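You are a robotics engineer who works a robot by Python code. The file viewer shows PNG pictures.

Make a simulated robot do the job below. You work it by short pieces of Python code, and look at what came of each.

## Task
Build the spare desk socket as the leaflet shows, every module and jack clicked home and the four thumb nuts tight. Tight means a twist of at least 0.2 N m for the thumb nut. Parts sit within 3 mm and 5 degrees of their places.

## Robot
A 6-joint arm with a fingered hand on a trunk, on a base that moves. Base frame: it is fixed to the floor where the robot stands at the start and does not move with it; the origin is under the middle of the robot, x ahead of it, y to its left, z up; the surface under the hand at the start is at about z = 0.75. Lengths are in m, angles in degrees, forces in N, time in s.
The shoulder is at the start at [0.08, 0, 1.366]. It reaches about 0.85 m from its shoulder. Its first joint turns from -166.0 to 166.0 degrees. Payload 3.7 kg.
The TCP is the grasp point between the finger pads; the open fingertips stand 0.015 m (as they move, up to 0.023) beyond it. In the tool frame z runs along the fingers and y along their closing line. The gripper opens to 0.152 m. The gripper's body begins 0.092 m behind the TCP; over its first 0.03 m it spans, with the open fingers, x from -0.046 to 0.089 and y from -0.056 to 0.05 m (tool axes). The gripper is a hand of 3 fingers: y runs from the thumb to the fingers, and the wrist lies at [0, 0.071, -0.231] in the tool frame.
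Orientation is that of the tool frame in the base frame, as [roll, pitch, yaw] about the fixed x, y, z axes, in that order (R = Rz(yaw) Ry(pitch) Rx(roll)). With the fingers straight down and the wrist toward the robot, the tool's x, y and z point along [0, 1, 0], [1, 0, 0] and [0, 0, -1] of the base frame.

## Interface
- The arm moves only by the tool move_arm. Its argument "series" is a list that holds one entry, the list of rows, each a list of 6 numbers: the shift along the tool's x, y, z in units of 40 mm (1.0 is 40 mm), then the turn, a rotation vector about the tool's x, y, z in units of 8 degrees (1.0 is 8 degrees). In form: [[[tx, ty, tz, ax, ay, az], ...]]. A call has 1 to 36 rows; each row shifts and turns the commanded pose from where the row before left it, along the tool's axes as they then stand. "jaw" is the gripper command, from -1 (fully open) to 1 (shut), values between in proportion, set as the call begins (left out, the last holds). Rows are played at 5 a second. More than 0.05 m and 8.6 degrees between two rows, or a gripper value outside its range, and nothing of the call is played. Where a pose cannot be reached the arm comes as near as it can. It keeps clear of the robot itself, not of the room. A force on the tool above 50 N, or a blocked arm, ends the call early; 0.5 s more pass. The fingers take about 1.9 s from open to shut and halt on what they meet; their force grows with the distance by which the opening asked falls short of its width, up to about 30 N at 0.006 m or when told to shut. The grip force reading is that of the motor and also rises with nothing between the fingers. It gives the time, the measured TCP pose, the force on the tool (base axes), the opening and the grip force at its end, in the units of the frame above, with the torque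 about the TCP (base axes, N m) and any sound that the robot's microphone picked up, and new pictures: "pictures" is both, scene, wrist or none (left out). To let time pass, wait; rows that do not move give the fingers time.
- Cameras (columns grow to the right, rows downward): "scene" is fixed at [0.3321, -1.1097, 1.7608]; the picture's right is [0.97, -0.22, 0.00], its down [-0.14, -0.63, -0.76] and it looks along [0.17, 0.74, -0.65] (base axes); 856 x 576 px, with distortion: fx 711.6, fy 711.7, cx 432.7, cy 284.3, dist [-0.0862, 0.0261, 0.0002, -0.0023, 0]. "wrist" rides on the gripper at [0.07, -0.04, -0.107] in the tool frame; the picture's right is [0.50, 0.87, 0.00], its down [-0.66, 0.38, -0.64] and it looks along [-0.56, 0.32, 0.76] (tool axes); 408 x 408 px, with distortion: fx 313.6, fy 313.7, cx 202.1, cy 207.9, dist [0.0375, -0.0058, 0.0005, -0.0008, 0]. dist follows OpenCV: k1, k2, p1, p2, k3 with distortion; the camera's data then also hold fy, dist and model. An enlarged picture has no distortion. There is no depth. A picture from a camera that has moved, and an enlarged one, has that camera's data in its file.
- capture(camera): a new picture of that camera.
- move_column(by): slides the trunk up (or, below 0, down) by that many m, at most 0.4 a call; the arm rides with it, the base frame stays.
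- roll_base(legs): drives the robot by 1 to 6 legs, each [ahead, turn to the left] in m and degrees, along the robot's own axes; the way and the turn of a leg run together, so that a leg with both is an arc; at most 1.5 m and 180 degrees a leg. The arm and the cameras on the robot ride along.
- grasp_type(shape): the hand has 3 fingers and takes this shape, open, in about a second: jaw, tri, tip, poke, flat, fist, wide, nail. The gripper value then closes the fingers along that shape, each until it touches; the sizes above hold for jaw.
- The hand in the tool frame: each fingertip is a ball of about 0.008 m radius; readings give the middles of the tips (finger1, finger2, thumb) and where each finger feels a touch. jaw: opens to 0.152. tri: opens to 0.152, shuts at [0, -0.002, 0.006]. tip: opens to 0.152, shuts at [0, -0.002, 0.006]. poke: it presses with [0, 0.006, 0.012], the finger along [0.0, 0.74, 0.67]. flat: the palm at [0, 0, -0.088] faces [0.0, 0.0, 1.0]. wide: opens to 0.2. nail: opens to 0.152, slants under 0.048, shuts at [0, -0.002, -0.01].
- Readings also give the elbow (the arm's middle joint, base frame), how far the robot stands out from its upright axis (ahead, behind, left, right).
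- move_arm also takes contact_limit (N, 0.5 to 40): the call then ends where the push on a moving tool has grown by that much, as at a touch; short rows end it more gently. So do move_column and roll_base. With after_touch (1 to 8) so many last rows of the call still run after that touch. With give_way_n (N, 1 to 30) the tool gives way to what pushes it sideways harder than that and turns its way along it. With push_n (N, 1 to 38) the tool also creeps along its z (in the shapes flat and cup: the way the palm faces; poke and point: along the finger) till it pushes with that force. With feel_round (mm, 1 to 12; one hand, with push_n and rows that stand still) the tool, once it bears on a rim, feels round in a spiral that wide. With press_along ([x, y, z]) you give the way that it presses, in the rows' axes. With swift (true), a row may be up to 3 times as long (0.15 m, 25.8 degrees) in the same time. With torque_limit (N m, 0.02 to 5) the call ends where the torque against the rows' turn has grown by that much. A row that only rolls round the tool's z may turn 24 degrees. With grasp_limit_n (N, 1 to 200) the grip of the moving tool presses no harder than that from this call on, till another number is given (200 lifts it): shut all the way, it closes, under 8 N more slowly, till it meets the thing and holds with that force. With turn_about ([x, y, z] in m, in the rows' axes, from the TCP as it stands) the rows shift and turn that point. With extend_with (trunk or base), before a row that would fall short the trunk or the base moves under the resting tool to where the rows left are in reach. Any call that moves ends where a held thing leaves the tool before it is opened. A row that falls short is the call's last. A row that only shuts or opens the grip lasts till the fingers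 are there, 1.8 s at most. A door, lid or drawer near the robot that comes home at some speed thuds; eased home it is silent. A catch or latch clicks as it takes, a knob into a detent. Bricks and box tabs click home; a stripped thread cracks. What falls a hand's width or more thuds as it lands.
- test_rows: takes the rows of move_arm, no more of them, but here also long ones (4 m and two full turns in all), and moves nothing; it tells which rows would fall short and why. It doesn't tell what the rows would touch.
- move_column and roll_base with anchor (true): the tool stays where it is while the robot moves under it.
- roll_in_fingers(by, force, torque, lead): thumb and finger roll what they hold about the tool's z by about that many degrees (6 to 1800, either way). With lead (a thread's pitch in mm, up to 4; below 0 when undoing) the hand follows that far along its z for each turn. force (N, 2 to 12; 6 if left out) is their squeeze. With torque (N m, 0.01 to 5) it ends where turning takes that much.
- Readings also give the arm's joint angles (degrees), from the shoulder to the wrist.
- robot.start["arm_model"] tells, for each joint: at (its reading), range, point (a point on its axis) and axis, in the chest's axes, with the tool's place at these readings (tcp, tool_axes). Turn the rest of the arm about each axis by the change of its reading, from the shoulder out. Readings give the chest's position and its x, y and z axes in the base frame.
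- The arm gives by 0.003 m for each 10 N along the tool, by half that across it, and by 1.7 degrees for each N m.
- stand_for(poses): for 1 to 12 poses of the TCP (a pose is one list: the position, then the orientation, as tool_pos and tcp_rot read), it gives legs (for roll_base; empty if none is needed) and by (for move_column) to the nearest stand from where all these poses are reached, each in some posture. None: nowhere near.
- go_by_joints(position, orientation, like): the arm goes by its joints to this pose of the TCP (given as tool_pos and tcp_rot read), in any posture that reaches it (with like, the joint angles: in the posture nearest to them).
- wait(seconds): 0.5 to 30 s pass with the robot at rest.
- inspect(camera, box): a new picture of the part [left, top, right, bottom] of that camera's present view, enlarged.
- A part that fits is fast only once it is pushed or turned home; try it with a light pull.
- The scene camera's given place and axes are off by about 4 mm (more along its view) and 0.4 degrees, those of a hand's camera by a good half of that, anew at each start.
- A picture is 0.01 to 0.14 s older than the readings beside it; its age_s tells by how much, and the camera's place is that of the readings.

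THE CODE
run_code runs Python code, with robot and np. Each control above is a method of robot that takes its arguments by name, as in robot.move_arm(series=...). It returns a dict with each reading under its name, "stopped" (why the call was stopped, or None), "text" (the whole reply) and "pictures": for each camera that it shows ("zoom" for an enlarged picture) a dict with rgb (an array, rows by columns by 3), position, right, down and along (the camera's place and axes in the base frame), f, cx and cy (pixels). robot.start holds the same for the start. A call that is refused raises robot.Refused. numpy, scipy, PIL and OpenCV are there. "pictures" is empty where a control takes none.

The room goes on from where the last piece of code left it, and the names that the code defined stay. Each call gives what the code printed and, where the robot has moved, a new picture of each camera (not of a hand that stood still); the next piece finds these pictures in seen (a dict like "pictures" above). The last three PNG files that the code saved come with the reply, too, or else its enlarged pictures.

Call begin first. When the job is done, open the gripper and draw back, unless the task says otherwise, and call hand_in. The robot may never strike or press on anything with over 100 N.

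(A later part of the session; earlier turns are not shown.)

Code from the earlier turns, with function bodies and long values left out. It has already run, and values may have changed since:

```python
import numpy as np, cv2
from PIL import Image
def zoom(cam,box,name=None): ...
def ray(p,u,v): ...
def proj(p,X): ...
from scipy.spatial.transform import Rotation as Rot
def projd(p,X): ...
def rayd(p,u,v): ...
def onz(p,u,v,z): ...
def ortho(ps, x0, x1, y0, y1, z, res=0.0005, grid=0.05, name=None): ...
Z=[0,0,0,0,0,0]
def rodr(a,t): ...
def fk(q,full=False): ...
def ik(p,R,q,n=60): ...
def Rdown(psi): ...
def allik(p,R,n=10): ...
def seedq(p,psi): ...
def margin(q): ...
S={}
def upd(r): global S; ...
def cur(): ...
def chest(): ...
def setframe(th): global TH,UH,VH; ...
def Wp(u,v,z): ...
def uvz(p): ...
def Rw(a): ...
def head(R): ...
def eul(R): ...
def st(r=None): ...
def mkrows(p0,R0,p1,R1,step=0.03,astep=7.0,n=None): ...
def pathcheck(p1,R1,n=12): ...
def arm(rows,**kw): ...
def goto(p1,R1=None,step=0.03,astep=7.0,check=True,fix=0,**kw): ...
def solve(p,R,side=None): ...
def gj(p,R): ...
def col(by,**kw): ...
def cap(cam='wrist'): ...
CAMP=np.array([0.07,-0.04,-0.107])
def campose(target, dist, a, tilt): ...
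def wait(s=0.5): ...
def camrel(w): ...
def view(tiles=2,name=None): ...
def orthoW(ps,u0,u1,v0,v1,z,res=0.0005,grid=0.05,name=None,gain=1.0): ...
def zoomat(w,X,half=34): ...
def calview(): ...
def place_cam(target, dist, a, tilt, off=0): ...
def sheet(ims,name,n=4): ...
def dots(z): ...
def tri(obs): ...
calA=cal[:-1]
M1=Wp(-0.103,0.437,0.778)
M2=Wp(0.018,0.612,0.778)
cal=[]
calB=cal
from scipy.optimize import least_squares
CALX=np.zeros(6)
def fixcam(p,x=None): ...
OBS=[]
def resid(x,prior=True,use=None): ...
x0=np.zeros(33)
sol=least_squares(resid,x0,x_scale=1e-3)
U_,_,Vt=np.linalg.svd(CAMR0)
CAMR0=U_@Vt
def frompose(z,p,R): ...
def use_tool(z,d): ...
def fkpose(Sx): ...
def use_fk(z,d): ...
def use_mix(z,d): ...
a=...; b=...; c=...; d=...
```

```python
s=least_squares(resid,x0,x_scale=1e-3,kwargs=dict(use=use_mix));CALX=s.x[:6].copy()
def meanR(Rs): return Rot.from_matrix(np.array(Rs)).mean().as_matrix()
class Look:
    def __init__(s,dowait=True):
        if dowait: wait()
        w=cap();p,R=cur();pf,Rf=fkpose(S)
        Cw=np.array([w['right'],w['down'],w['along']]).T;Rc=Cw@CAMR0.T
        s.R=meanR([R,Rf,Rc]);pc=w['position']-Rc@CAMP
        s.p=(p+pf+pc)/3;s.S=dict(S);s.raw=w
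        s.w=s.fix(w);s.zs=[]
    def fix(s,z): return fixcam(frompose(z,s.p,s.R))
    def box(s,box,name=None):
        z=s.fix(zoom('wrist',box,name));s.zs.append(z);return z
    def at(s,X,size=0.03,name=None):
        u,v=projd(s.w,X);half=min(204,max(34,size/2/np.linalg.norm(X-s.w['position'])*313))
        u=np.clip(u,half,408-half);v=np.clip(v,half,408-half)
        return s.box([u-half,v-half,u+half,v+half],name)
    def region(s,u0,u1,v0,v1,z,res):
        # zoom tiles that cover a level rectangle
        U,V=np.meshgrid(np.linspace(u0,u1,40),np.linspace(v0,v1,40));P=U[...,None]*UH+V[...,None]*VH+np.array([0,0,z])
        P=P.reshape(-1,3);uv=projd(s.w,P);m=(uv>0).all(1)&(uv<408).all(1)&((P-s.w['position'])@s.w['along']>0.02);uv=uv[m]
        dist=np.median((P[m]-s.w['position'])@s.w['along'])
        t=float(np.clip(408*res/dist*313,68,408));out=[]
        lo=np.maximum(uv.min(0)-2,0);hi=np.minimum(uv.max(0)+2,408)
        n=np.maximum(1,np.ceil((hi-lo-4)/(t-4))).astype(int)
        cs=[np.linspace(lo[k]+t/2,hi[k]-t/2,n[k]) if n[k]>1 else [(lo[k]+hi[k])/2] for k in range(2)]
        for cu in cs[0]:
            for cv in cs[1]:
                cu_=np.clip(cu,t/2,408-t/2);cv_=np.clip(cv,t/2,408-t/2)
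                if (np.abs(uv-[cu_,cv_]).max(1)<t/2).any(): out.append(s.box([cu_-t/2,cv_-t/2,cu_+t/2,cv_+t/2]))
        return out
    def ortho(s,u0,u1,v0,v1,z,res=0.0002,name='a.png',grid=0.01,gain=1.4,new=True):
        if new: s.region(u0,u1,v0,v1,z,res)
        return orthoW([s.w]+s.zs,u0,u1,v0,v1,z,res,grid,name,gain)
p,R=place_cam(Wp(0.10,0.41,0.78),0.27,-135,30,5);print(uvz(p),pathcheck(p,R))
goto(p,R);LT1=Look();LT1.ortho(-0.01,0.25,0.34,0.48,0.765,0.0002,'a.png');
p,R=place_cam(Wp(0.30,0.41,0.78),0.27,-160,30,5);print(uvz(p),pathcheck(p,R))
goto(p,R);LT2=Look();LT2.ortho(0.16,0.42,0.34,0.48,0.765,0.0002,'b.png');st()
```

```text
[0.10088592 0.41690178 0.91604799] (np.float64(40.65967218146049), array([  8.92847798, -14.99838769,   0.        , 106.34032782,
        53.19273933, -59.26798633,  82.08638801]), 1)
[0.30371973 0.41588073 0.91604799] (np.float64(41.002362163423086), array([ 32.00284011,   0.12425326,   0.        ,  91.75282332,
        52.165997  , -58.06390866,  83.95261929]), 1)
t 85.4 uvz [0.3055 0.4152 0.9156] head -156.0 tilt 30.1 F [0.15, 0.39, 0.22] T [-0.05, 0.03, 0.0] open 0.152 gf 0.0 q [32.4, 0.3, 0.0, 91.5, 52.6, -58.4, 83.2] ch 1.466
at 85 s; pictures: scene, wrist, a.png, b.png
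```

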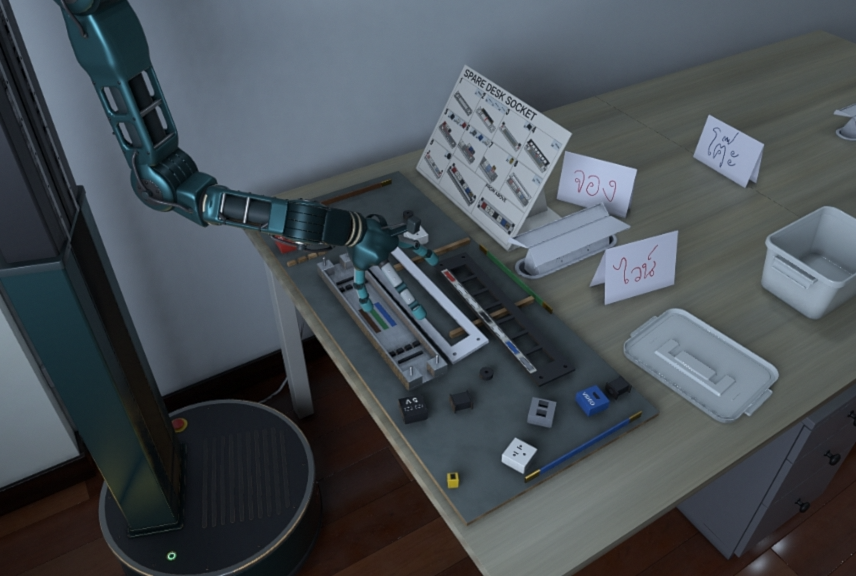

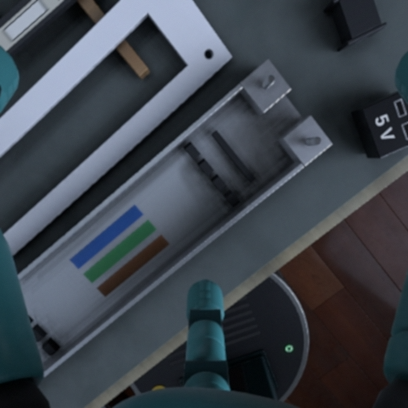

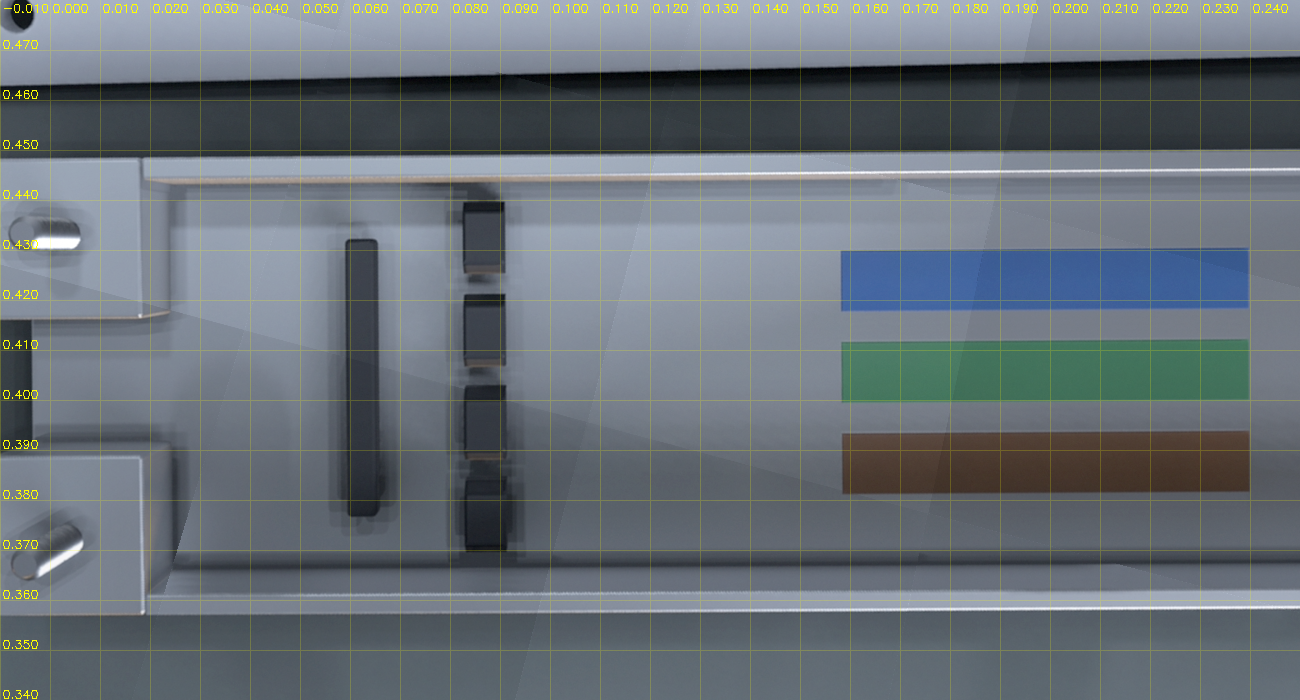

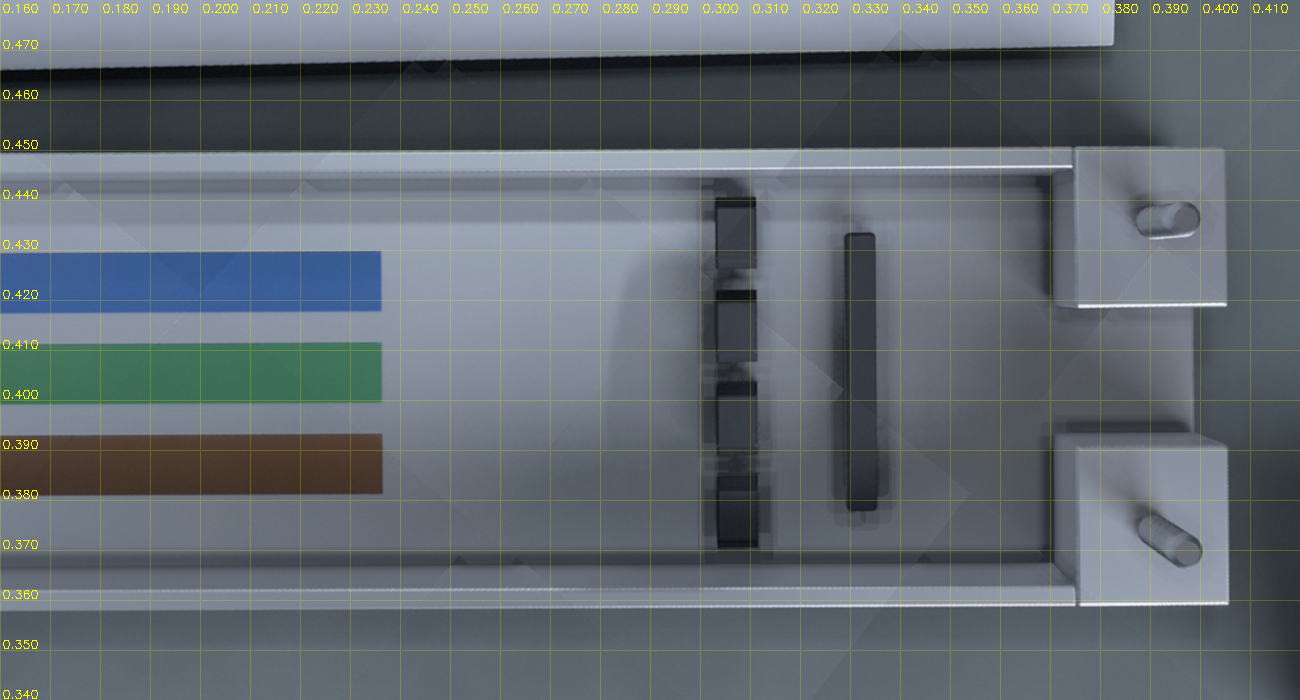

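```python
setframe(19.05)
p,R=place_cam(Wp(0.34,0.405,0.78),0.20,-170,0,0);print(uvz(p),pathcheck(p,R))
goto(p,R);LT3=Look();st()
a=LT3.at(Wp(0.315,0.405,0.775),0.09);b=LT3.at(Wp(0.385,0.405,0.79),0.10)
p,R=place_cam(Wp(0.07,0.405,0.78),0.20,-120,0,0);print(uvz(p),pathcheck(p,R))
goto(p,R);LT4=Look();st()
c=LT4.at(Wp(0.08,0.405,0.775),0.09);d=LT4.at(Wp(0.02,0.405,0.79),0.10)
def gam(im,g=1.4): return (255*(im/255.)**(1/g)).astype(np.uint8)
def big(z,k=2,g=1.4): return cv2.resize(gam(z['rgb'],g),None,fx=k,fy=k,interpolation=cv2.INTER_CUBIC)
sheet([big(a),big(b)],'a.png',2);sheet([big(c),big(d)],'b.png',2)
zT=[a,b,c,d]
```

```text
[0.37613417 0.43624534 0.8263758 ] (-1, array([ 32.11344158,  37.47173176,   0.        ,  25.45531464,
        44.5689333 , -50.50864223,  93.90047101]), np.float64(1.0))
Traceback (most recent call last):
  File "code17", line 4, in <module>
    goto(p,R);LT3=Look();st()
    ~~~~^^^^^
  File "code8", line 47, in goto
    if m<0: raise RuntimeError('path not reachable at t=%.2f q=%s'%(t,np.round(q)))
            ^^^^^^^^^^^^^^^^^^^^^^^^^^^^^^^^^^^^^^^^^^^^^^^^^^^^^^^^^^^^^^^^^^^^^^^
RuntimeError: path not reachable at t=1.00 q=[ 32.  37.   0.  25.  45. -51.  94.]
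at 85 s; pictures: none, as the robot has not moved
```

```python
def sing(q):
    pp,RR,pts,axs=fk(q,True);J=np.vstack([np.cross(axs,pp-pts).T,0.3*axs.T]);return np.linalg.svd(J,compute_uv=False)[-1]
def qual(p,R,c,C):
    pc=C.T@(p-c);Rc=C.T@R;psi=np.degrees(np.arctan2(Rc[1,1],Rc[0,1]))
    q,e=ik(pc,Rc,seedq(pc,psi),40)
    if e>1e-3: return -1,q
    return min(margin(q),sing(q)*500),q
def besttrunk(poses,hs=np.arange(1.12,1.471,0.035),c=None,C=None):
    if c is None: c,C=chest()
    sc=[min(qual(p,R,np.array([c[0],c[1],h]),C)[0] for p,R in poses) for h in hs]
    return hs[int(np.argmax(sc))],np.round(sc).tolist()
def trunk(h):
    by=h-S['chest position'][2]
    if abs(by)>0.01: col(by,anchor=True)
p,R=place_cam(Wp(0.34,0.405,0.78),0.21,-170,0,0)
h,sc=besttrunk([cur(),(p,R)]);print(h,sc)
trunk(h);st()
goto(p,R);LT3=Look();st()
a=LT3.at(Wp(0.315,0.405,0.775),0.09);b=LT3.at(Wp(0.385,0.405,0.79),0.10)
p0,R0=cur();goto(p0+[0,0,0.04])
p,R=place_cam(Wp(0.07,0.405,0.78),0.21,-120,0,0);print(uvz(p),pathcheck(p,R))
goto(p+[0,0,0.04],R);goto(p,R);LT4=Look();st()
c=LT4.at(Wp(0.08,0.405,0.775),0.09);d=LT4.at(Wp(0.02,0.405,0.79),0.10)
def gam(im,g=1.4): return (255*(im/255.)**(1/g)).astype(np.uint8)
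def big(z,k=2,g=1.4): return cv2.resize(gam(z['rgb'],g),None,fx=k,fy=k,interpolation=cv2.INTER_CUBIC)
sheet([big(a),big(b)],'a.png',2);sheet([big(c),big(d)],'b.png',2)
zT=[a,b,c,d]
```

```text
1.3649999999999995 [3.0, 8.0, 13.0, 17.0, 20.0, 25.0, 30.0, 35.0, 33.0, 17.0, -1.0]
t 87.5 uvz [0.3078 0.4129 0.9158] head -157.0 tilt 30.1 F [-1.0, 0.6, -0.6] T [-0.03, -0.02, -0.04] open 0.152 gf 0.1 q [32.2, 1.5, 0.0, 111.8, 44.8, -72.3, 101.4] ch 1.367 
t 89.5 uvz [0.3803 0.4433 0.8332] head -169.9 tilt 0.2 F [-0.44, -0.2, 0.14] T [0.03, 0.0, 0.02] open 0.152 gf 0.1 q [32.0, 31.9, 0.0, 58.8, 36.4, -72.6, 113.2] ch 1.367 
[0.06927379 0.45918381 0.83404459] (np.float64(23.176560124794918), array([ -2.48853118,  11.23790069,   0.        ,  91.86148463,
        38.71690746, -91.60814652, 108.610235  ]), 1)
t 94.6 uvz [0.0703 0.4576 0.8347] head -120.0 tilt 0.5 F [-0.09, -0.02, -0.49] T [-0.03, 0.02, 0.01] open 0.152 gf 0.1 q [-1.9, 10.9, 0.0, 92.3, 39.3, -92.0, 108.2] ch 1.367
at 95 s; pictures: scene, wrist, a.png, b.png
```

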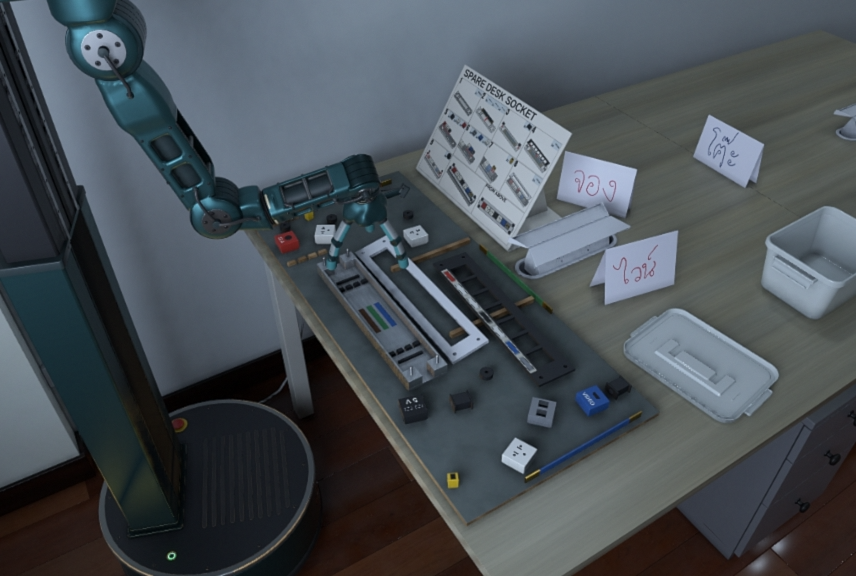

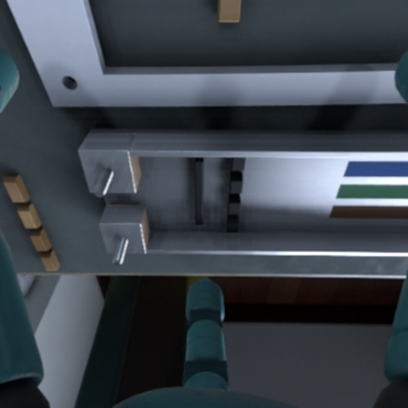

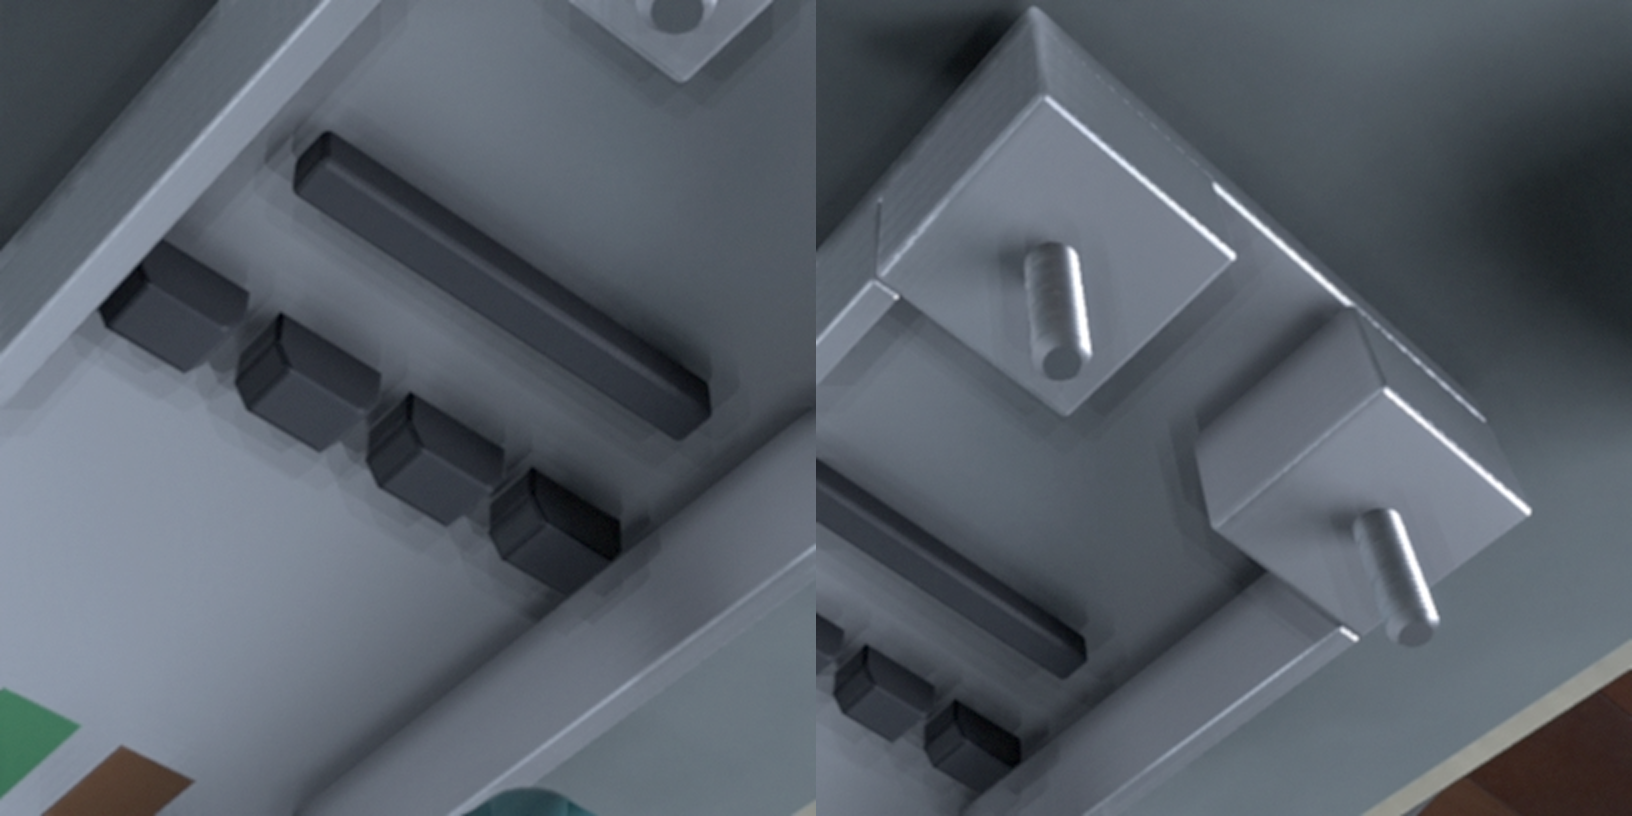

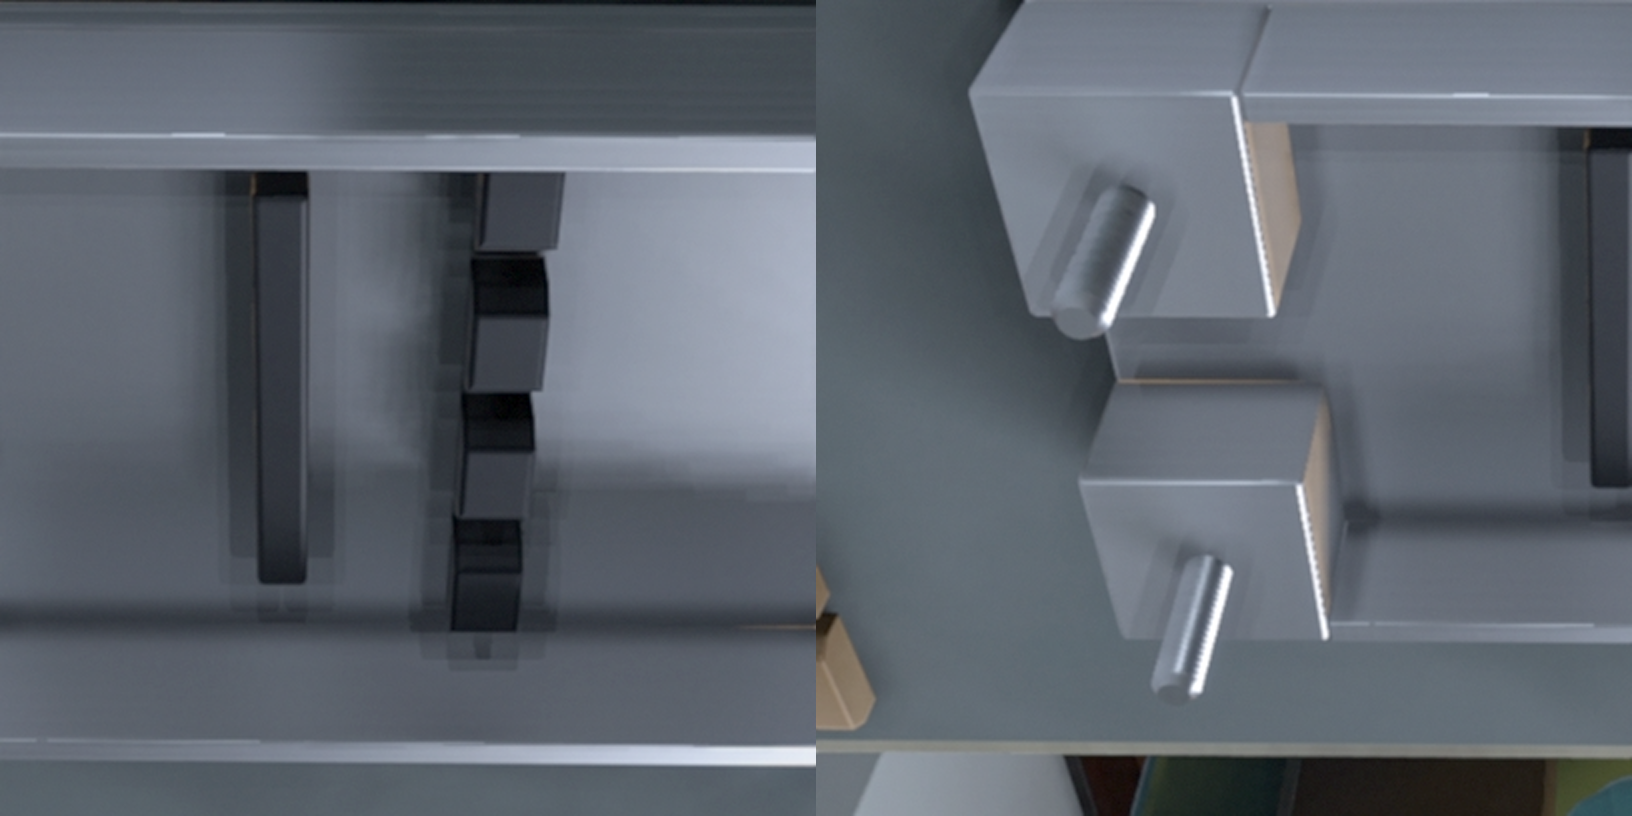

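```python
p0,R0=cur();goto(p0+[0,0,0.06])
def trir(rs):
    A=np.zeros((3,3));b=np.zeros(3)
    for o,d in rs:
        M=np.eye(3)-np.outer(d,d);A+=M;b+=M@o
    X=np.linalg.solve(A,b)
    return X,np.round([1000*np.linalg.norm(np.cross(X-o,d)) for o,d in rs],2)
def rz(z,x,y,k=2,ox=0): return z['position'],rayd(z,(x-ox+0.5)/k-0.5,(y+0.5)/k-0.5)
def rpt(L,X):
    o=L.w['position'];d=X-o;return o,d/np.linalg.norm(d)
def old(u,v,z):
    t=np.radians(18.7);return np.array([u*np.sin(t)+v*np.cos(t),-u*np.cos(t)+v*np.sin(t),z])
o2=lambda x,y:rpt(LT2,old(0.16+x*0.0002,0.48-y*0.0002,0.765))
o1=lambda x,y:rpt(LT1,old(-0.01+x*0.0002,0.48-y*0.0002,0.765))
def show(n,rs):
    X,res=trir(rs);print(n,np.round(uvz(X),4),res);return X
a,b,c,d=zT
show('stud RF',[o2(1183,218),rz(b,1061,363,2,816)])
show('stud RN',[o2(1186,551),rz(b,1414,632,2,816)])
show('blk RF rf',[o2(1225,148),rz(b,1047,97,2,816)])
show('blk RF rn',[o2(1226,305),rz(b,1235,257,2,816)])
show('blk RF ln',[o2(1076,306),rz(b,1067,414,2,816)])
show('blk RN rf',[o2(1228,447),rz(b,1386,391,2,816)])
show('blk RN rn',[o2(1228,604),rz(b,1530,512,2,816)])
show('tooth2 rf',[o2(756,301),rz(a,290,366)])
show('tooth2 ln',[o2(717,351),rz(a,321,451)])
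show('stop ln',[o2(848,510),rz(a,680,440)])
show('stop lf',[o2(846,235),rz(a,297,190)])
show('green rn',[o2(381,403),rz(a,80,726),o1(1249,400)])
show('brown rf',[o2(382,434),rz(a,122,746),o1(1249,431)])
show('stud LF',[o1(22,232),rz(d,1077,322,2,816)])
show('stud LN',[o1(24,566),rz(d,1173,691,2,816)])
show('blk LF rn',[o1(141,317),rz(d,1272,316,2,816)])
show('blk LF rf',[o1(141,158),rz(d,1235,94,2,816)])
show('blk LN rf',[o1(141,457),rz(d,1301,483,2,816)])
show('blk LN rn',[o1(143,614),rz(d,1327,638,2,816)])
show('tooth2 rf',[o1(504,304),rz(c,548,316)])
show('tooth2 ln',[o1(465,356),rz(c,470,390)])
show('stop rn',[o1(379,516),rz(c,305,582)])
```

```text
stud RF [0.3851 0.4329 0.8103] [0.6 0.6]
stud RN [0.3852 0.3769 0.8101] [0.54 0.54]
blk RF rf [0.399  0.4463 0.79  ] [0.58 0.58]
blk RF rn [0.3992 0.4177 0.7892] [0.69 0.69]
blk RF ln [0.3719 0.4177 0.7889] [0.61 0.61]
blk RN rf [0.3991 0.3918 0.7901] [0.62 0.62]
blk RN rn [0.3992 0.363  0.789 ] [0.69 0.69]
tooth2 rf [0.3134 0.4188 0.7769] [0.68 0.68]
tooth2 ln [0.3059 0.4091 0.7774] [0.56 0.56]
stop ln [0.3309 0.3781 0.7746] [0.61 0.61]
stop lf [0.3309 0.4312 0.7746] [0.54 0.54]
green rn [0.2397 0.3991 0.7696] [0.74 0.86 0.19]
brown rf [0.2398 0.3929 0.7696] [0.64 0.63 0.08]
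stud LF [0.0138 0.4329 0.8101] [0.01 0.01]
stud LN [0.0135 0.3766 0.8092] [0.03 0.03]
blk LF rn [0.0274 0.4175 0.7884] [0.05 0.05]
blk LF rf [0.0277 0.4467 0.7891] [0.17 0.17]
blk LN rf [0.0276 0.3919 0.7888] [0.12 0.12]
blk LN rn [0.0276 0.363  0.7883] [0.08 0.08]
tooth2 rf [0.0938 0.4191 0.7777] [0.02 0.02]
tooth2 ln [0.0863 0.4092 0.7773] [0.05 0.05]
stop rn [0.069  0.378  0.7738] [0.19 0.19]
at 95 s; pictures: scene, wrist
```

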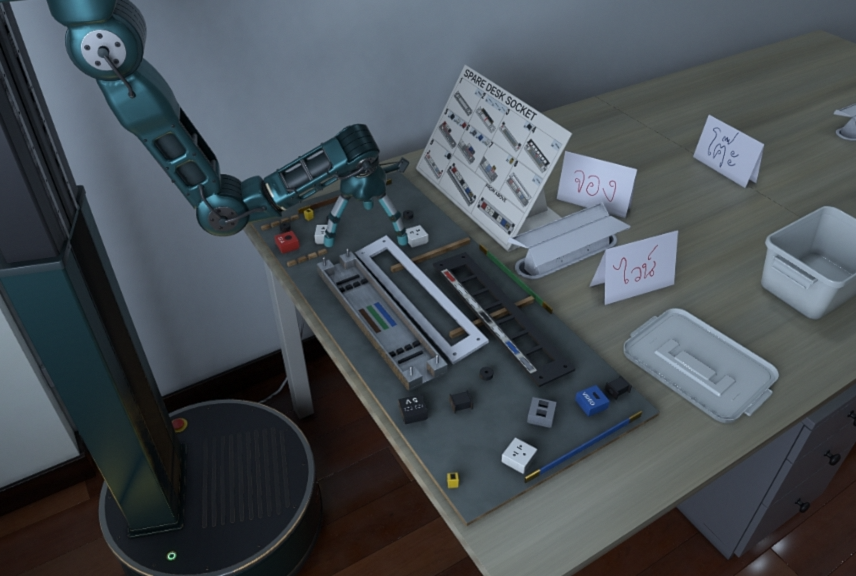

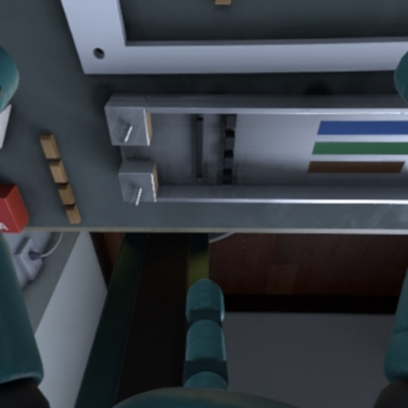

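```python
p,R=Wp(0.30,0.40,0.90),Rw(-150)
goto(p,R);st()
sc=cap('scene')
def sceneat(X,size=0.15,name=None):
    u,v=projd(sc,X);half=max(48,size/2/np.linalg.norm(X-sc['position'])*711)
    u=np.clip(u,half*1.486,856-half*1.486);v=np.clip(v,half,576-half)
    return zoom('scene',[u-half*1.486,v-half,u+half*1.486,v+half],name)
def jawv(op): return float(np.clip(1-2*op/0.152,-1,1))
ims=[];ims2=[]
for sh,op in [('jaw',0.004),('tip',0.004),('jaw',0.05),('nail',0.004)]:
    if S['shape']!=sh: upd(robot.grasp_type(shape=sh))
    arm([Z]*3,jaw=jawv(op));wait(1)
    print(sh,S['opening'],S['fingertips'],S['grip_force'])
    ims.append(gam(sceneat(p+[0,0,0.04],0.16)['rgb']));ims2.append(big({'rgb':cap()['rgb']}))
sheet(ims,'a.png',2);sheet(ims2,'b.png',2)
```

```text
t 97.6 uvz [0.3007 0.3982 0.9014] head -149.8 tilt 0.4 F [0.1, -0.7, 0.5] T [-0.02, 0.03, 0.01] open 0.152 gf 0.1 q [30.6, 20.4, 0.0, 93.3, 40.0, -101.9, 113.1] ch 1.367 
jaw 0.0043 [[0.0079, 0.0049, 0.0055], [-0.0093, 0.0052, 0.0064], [-0.0003, -0.0101, 0.0061]] 0.0
tip 0.0034 [[0.0093, 0.0055, 0.0056], [-0.0072, 0.0048, 0.0059], [0.0002, -0.0104, 0.0054]] 0.0
jaw 0.0502 [[0.0291, 0.0167, 0.0058], [-0.0293, 0.0167, 0.0053], [0.0, -0.0329, 0.0056]] 0.0
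nail 0.0033 [[0.0089, 0.005, -0.0102], [-0.0088, 0.0047, -0.0098], [-0.0008, -0.0105, -0.01]] 0.0
at 125 s; pictures: scene, wrist, a.png, b.png
```

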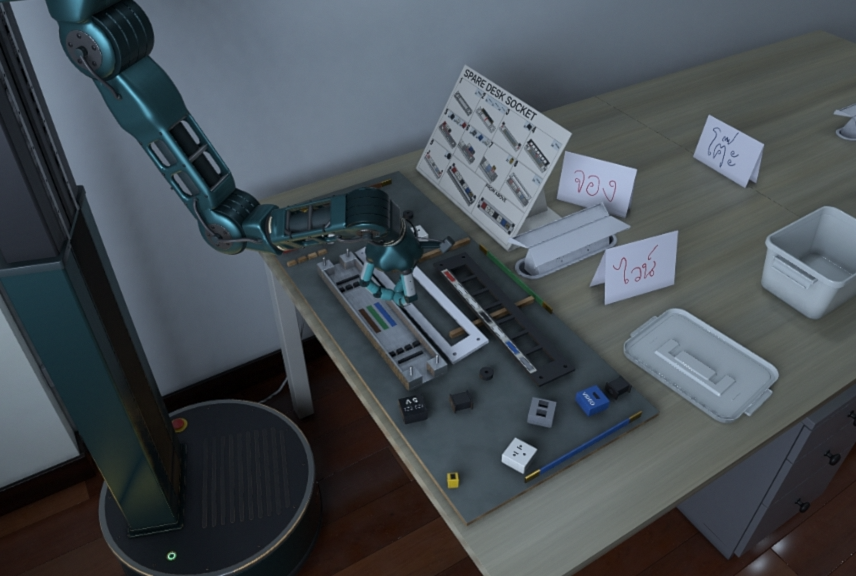

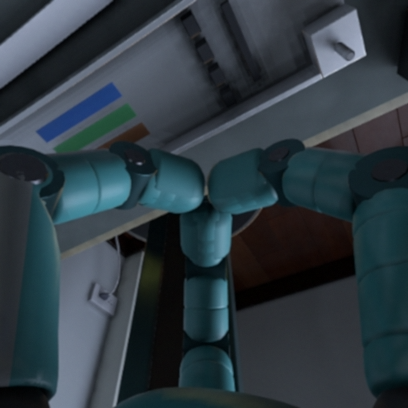

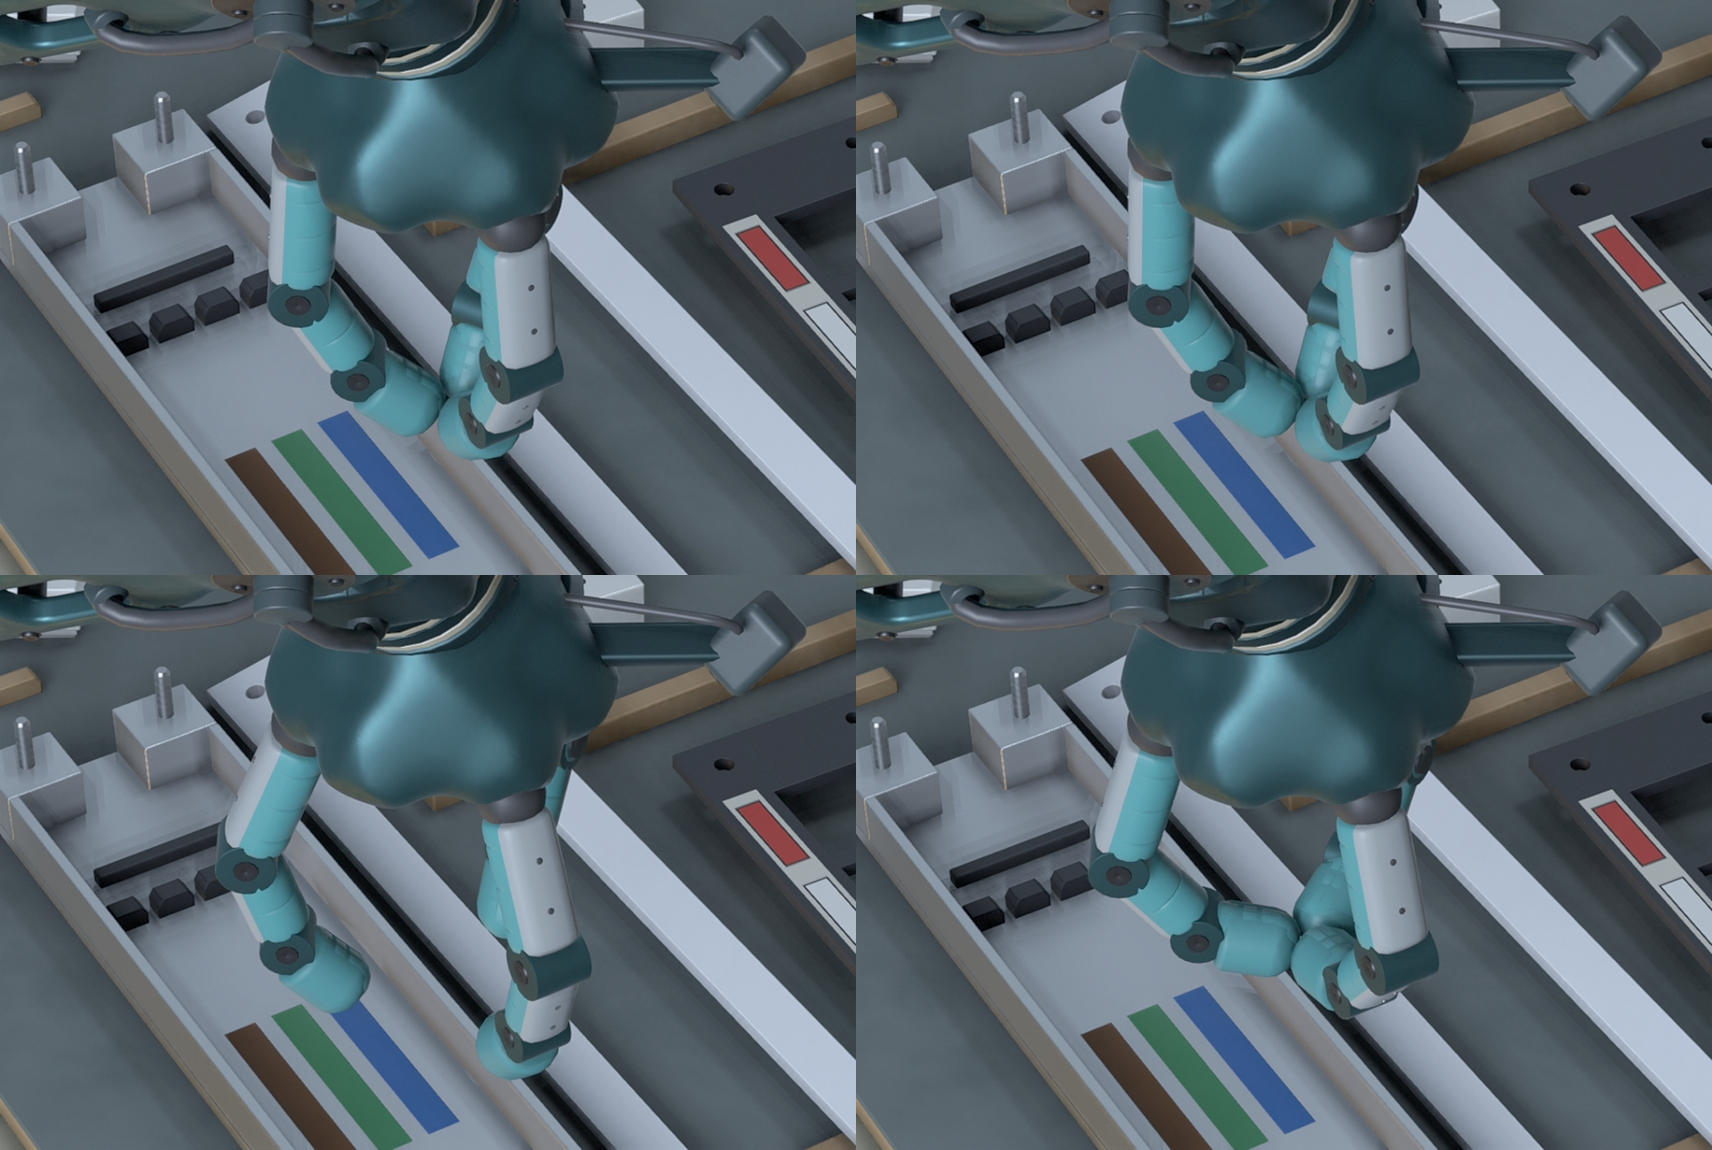

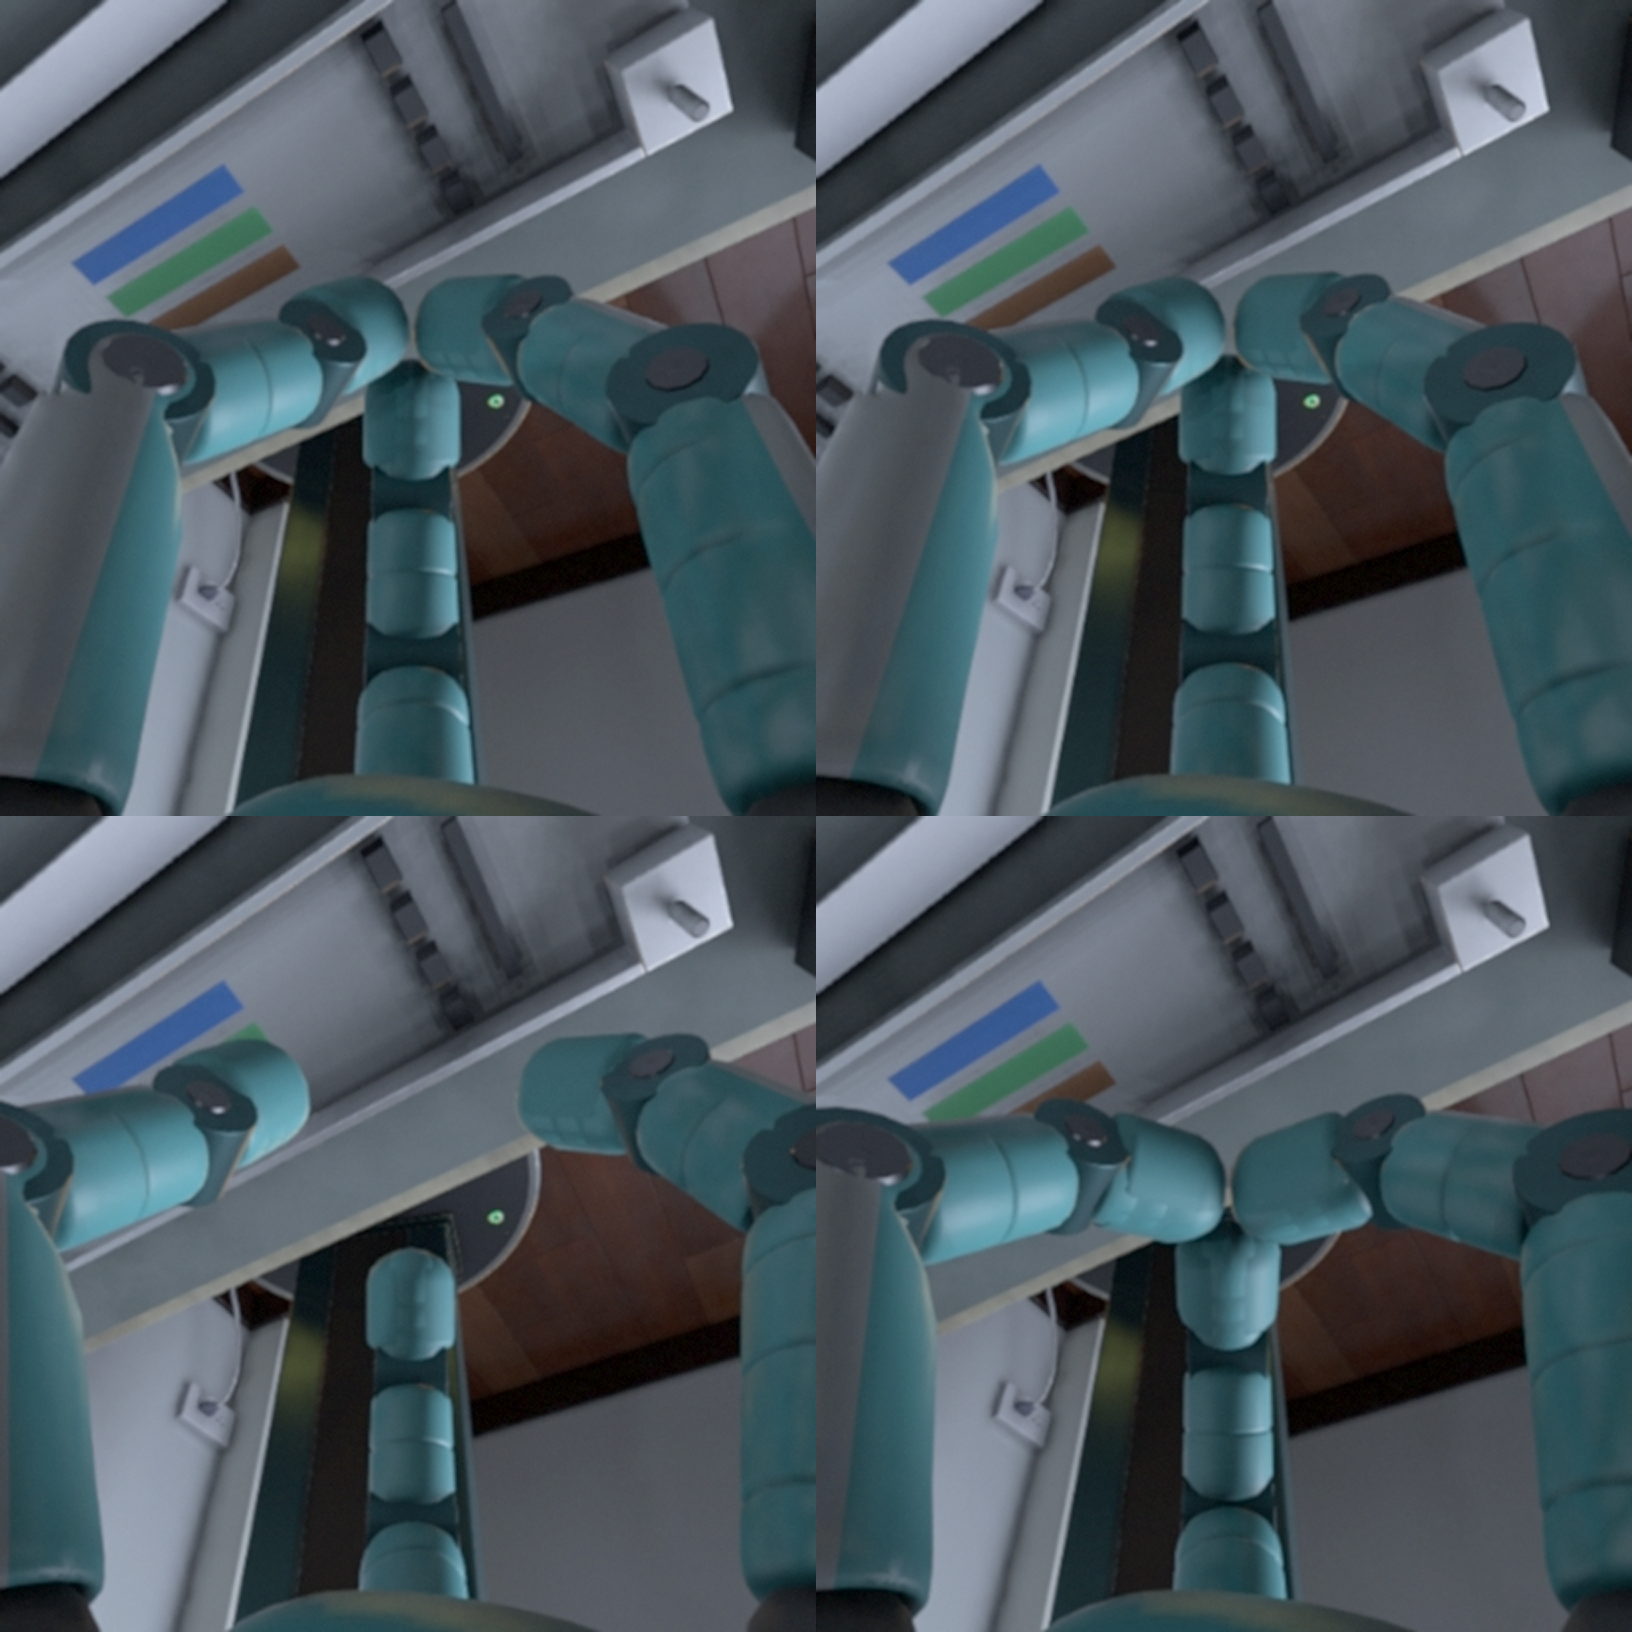

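```python
upd(robot.grasp_type(shape='jaw'));arm([Z]*2,jaw=jawv(0.006));wait(1)
def est():
    p,R=cur();pf,Rf=fkpose(S);return (p+pf)/2,meanR([R,Rf])
def down(d,lim=2.0,step=0.002,vec=None,**kw):
    p,R=est();v=np.array([0,0,-d]) if vec is None else np.asarray(vec)
    n=int(np.ceil(np.linalg.norm(v)/step-1e-9));n=min(n,36)
    return arm(mkrows(p,R,p+v,R,n=n),contact_limit=lim,**kw)
goto(Wp(0.2,0.405,0.85),Rw(-150));goto(Wp(0.2,0.405,0.795),Rw(-150));wait();st()
r=down(0.02,1.5,0.001);st();print(r['text'])
wait();st();print(uvz(est()[0]))
arm([[0,0,-0.05,0,0,0]]);wait();st();print(uvz(est()[0]))
for k in range(4):
    arm([[0,0,0.02,0,0,0]]);wait();print(uvz(est()[0]),S['mean force'],S['fingertips'])
    if S['mean force'][2]>6:break
goto(Wp(0.2,0.405,0.88));st()
```

```text
t 132.1 uvz [0.1992 0.4053 0.7941] head -150.0 tilt 0.2 F [-0.08, 0.02, -0.12] T [-0.04, 0.01, 0.02] open 0.0052 gf 0.1 q [18.8, 6.8, 0.0, 89.2, 37.4, -80.7, 110.9] ch 1.367 
t 135.2 uvz [0.1977 0.4047 0.7832] head -150.0 tilt 0.2 F [0.7, 0.6, 0.9] T [0.01, -0.01, 0.01] open 0.0051 gf 0.1 q [19.0, 6.9, 0.0, 86.7, 37.7, -79.0, 109.4] ch 1.367 STOP:stopped in row 13: the force on the tool changed by as much as was asked; the commanded pose now lies on the row's line, as far along as the tool got
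   | touch: [-, [-0.0072, 0.008, 0.0156], -]
   | stopped in row 13: the force on the tool changed by as much as was asked; the commanded pose now lies on the row's line, as far along as the tool got
clock: 135.2
tool_pos: [0.4471, -0.0548, 0.7832]
tcp_rot: [-179.8, 0.0, -40.9]
ft_force: [0.7, 0.6, 0.9]
ft_torque: [0.01, -0.01, 0.01]
opening: 0.0051
grip_force: 0.1
shape: jaw
fingertips: [[0.0104, 0.0065, 0.0056], [-0.0098, 0.0061, 0.0057], [0.0001, -0.0112, 0.0058]]
touch: [-, [-0.0072, 0.008, 0.0156], -]
joint angles: [19.0, 6.9, 0.0, 86.7, 37.7, -79.0, 109.4]
elbow: [0.1516, -0.025, 1.0332]
joints allow a turn about the tool's z of: [50.0, -70.0]
trunk travel left (down, up): [-0.728, 0.112]
robot x, y, heading: [-0.0055, 0.0023, 0.0]
stands out: [0.556, 0.268, 0.304, 0.304]
chest position: [0.0002, 0.0001, 1.367]
chest axes: [[1.0, 0.0, 0.0], [0.0, 1.0, 0.0], [0.0, 0.0, 1.0]]
stopped in row 13: the force on the tool changed by as much as was asked; the commanded pose now lies on the row's line, as far along as the tool got
t 135.7 uvz [0.1977 0.4046 0.783 ] head -150.0 tilt 0.2 F [0.6, 0.25, 0.6] T [-0.01, -0.01, 0.01] open 0.0056 gf 0.1 q [19.0, 6.9, 0.0, 86.7, 37.7, -78.9, 109.4] ch 1.367 
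   | touch: [[0.0072, 0.0075, 0.016], -, -]
[0.19841071 0.40473895 0.78333349]
t 136.6 uvz [0.1989 0.4047 0.7852] head -150.0 tilt 0.2 F [-0.02, -0.35, -0.05] T [0.0, 0.01, 0.0] open 0.0051 gf 0.1 q [19.0, 6.9, 0.0, 87.2, 37.6, -79.3, 109.6] ch 1.367 
[0.19918309 0.40479771 0.78555835]
[0.1998301  0.40401333 0.78472761] [-0.39, -0.12, -0.06] [[0.0104, 0.0065, 0.0056], [-0.0103, 0.006, 0.0052], [0.0001, -0.0112, 0.0058]]
[0.1998301  0.40401333 0.78467761] [-0.34, 0.03, 0.23] [[0.0104, 0.0065, 0.0056], [-0.0103, 0.006, 0.0052], [0.0001, -0.0112, 0.0058]]
[0.20001495 0.40338198 0.78446471] [-0.04, -0.07, 0.72] [[0.0104, 0.0065, 0.0056], [-0.0088, 0.0044, 0.0066], [0.0001, -0.0112, 0.0058]]
[0.20038736 0.4037989  0.78449632] [-0.35, 0.4, 2.51] [[0.0104, 0.0065, 0.0056], [-0.0103, 0.0061, 0.0056], [0.0001, -0.0112, 0.0058]]
t 141.5 uvz [0.1988 0.4039 0.8796] head -149.9 tilt 0.2 F [0.1, 0.1, 0.5] T [-0.01, -0.02, 0.02] open 0.0058 gf 0.0 q [19.0, 8.5, 0.0, 105.6, 37.0, -95.2, 121.7] ch 1.367
at 141 s; pictures: scene, wrist
```

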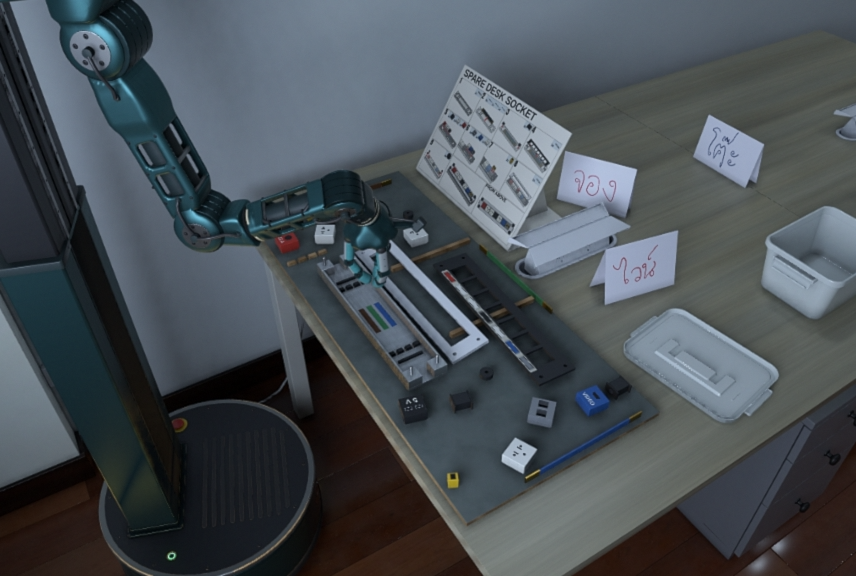

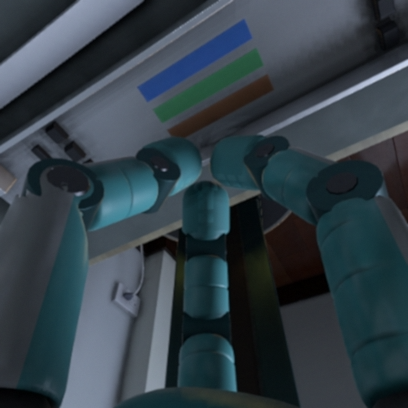

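```python
sc=cap('scene')
for n,px,z in [('legfoot',(303,417),0),('legfoot2',(314,413),0),('cab',(735,557),0),('cab2',(680,509),0),('tabL',(233,209),0.758),('tabE',(486,575),0.758),('tabR',(545,575),0.758),('tabR2',(856,375),0.758),
  ('col1',(128,534),0.2),('col2',(183,527),0.2),('col3',(185,465),0.2),('baseF',(314,480),0.2),('baseL',(210,400),0.2),('baseB',(100,520),0.2)]:
    X=onz(sc,*px,z);print(n,np.round(X,3),np.round(uvz(X),3))
for z in (0.1,0.15,0.2,0.25,0.3):
    P=np.array([onz(sc,*px,z)[:2] for px in [(314,480),(215,400),(100,520),(280,418),(290,540),(170,413)]])
    A=np.c_[2*P,np.ones(len(P))];x=np.linalg.lstsq(A,(P**2).sum(1),rcond=None)[0];print(z,x[:2],np.sqrt(x[2]+x[0]**2+x[1]**2))
zs=[]
for v in range(150,470,85):
    for u in range(230,660,130):
        zs.append(zoom('scene',[u,v,u+150,v+101]))
zs.append(zoom('scene',[420,460,570,561]))
orthoW(zs,-0.3,0.72,0.28,0.86,0.765,res=0.0007,name='b.png',gain=1.3);
Image.fromarray(gam(zoom('scene',[0,250,480,576])['rgb'],1.8)).save('a.png')
```

```text
legfoot [0.251 0.359 0.   ] [-0.257  0.354  0.   ]
legfoot2 [0.286 0.367 0.   ] [-0.254  0.39   0.   ]
cab [ 1.33  -0.383  0.   ] [0.797 1.132 0.   ]
cab2 [ 1.253 -0.212 -0.   ] [ 0.61   1.115 -0.   ]
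tabL [0.172 0.42  0.758] [-0.341  0.3    0.758]
tabE [ 0.522 -0.632  0.758] [0.768 0.287 0.758]
tabR [ 0.608 -0.653  0.758] [0.815 0.361 0.758]
tabR2 [ 1.334 -0.416  0.758] [0.829 1.125 0.758]
col1 [-0.191 -0.08   0.2  ] [ 0.013 -0.207  0.2  ]
col2 [-0.059 -0.088  0.2  ] [ 0.064 -0.085  0.2  ]
col3 [-0.059  0.098  0.2  ] [-0.112 -0.024  0.2  ]
baseF [ 0.269 -0.02   0.2  ] [0.107 0.247 0.2  ]
baseL [0.005 0.311 0.2  ] [-0.292  0.106  0.2  ]
baseB [-0.263 -0.026  0.2  ] [-0.061 -0.258  0.2  ]
0.1 [-0.0213712   0.09997894] 0.2925230401774749
0.15 [-0.0107296   0.06356037] 0.28371634942068685
0.2 [-8.80076193e-05  2.71418123e-02] 0.2749096586638987
0.25 [ 0.01055359 -0.00927675] 0.2661029679071105
0.3 [ 0.02119518 -0.04569531] 0.2572962771503226
at 141 s; pictures: b.png, a.png
```

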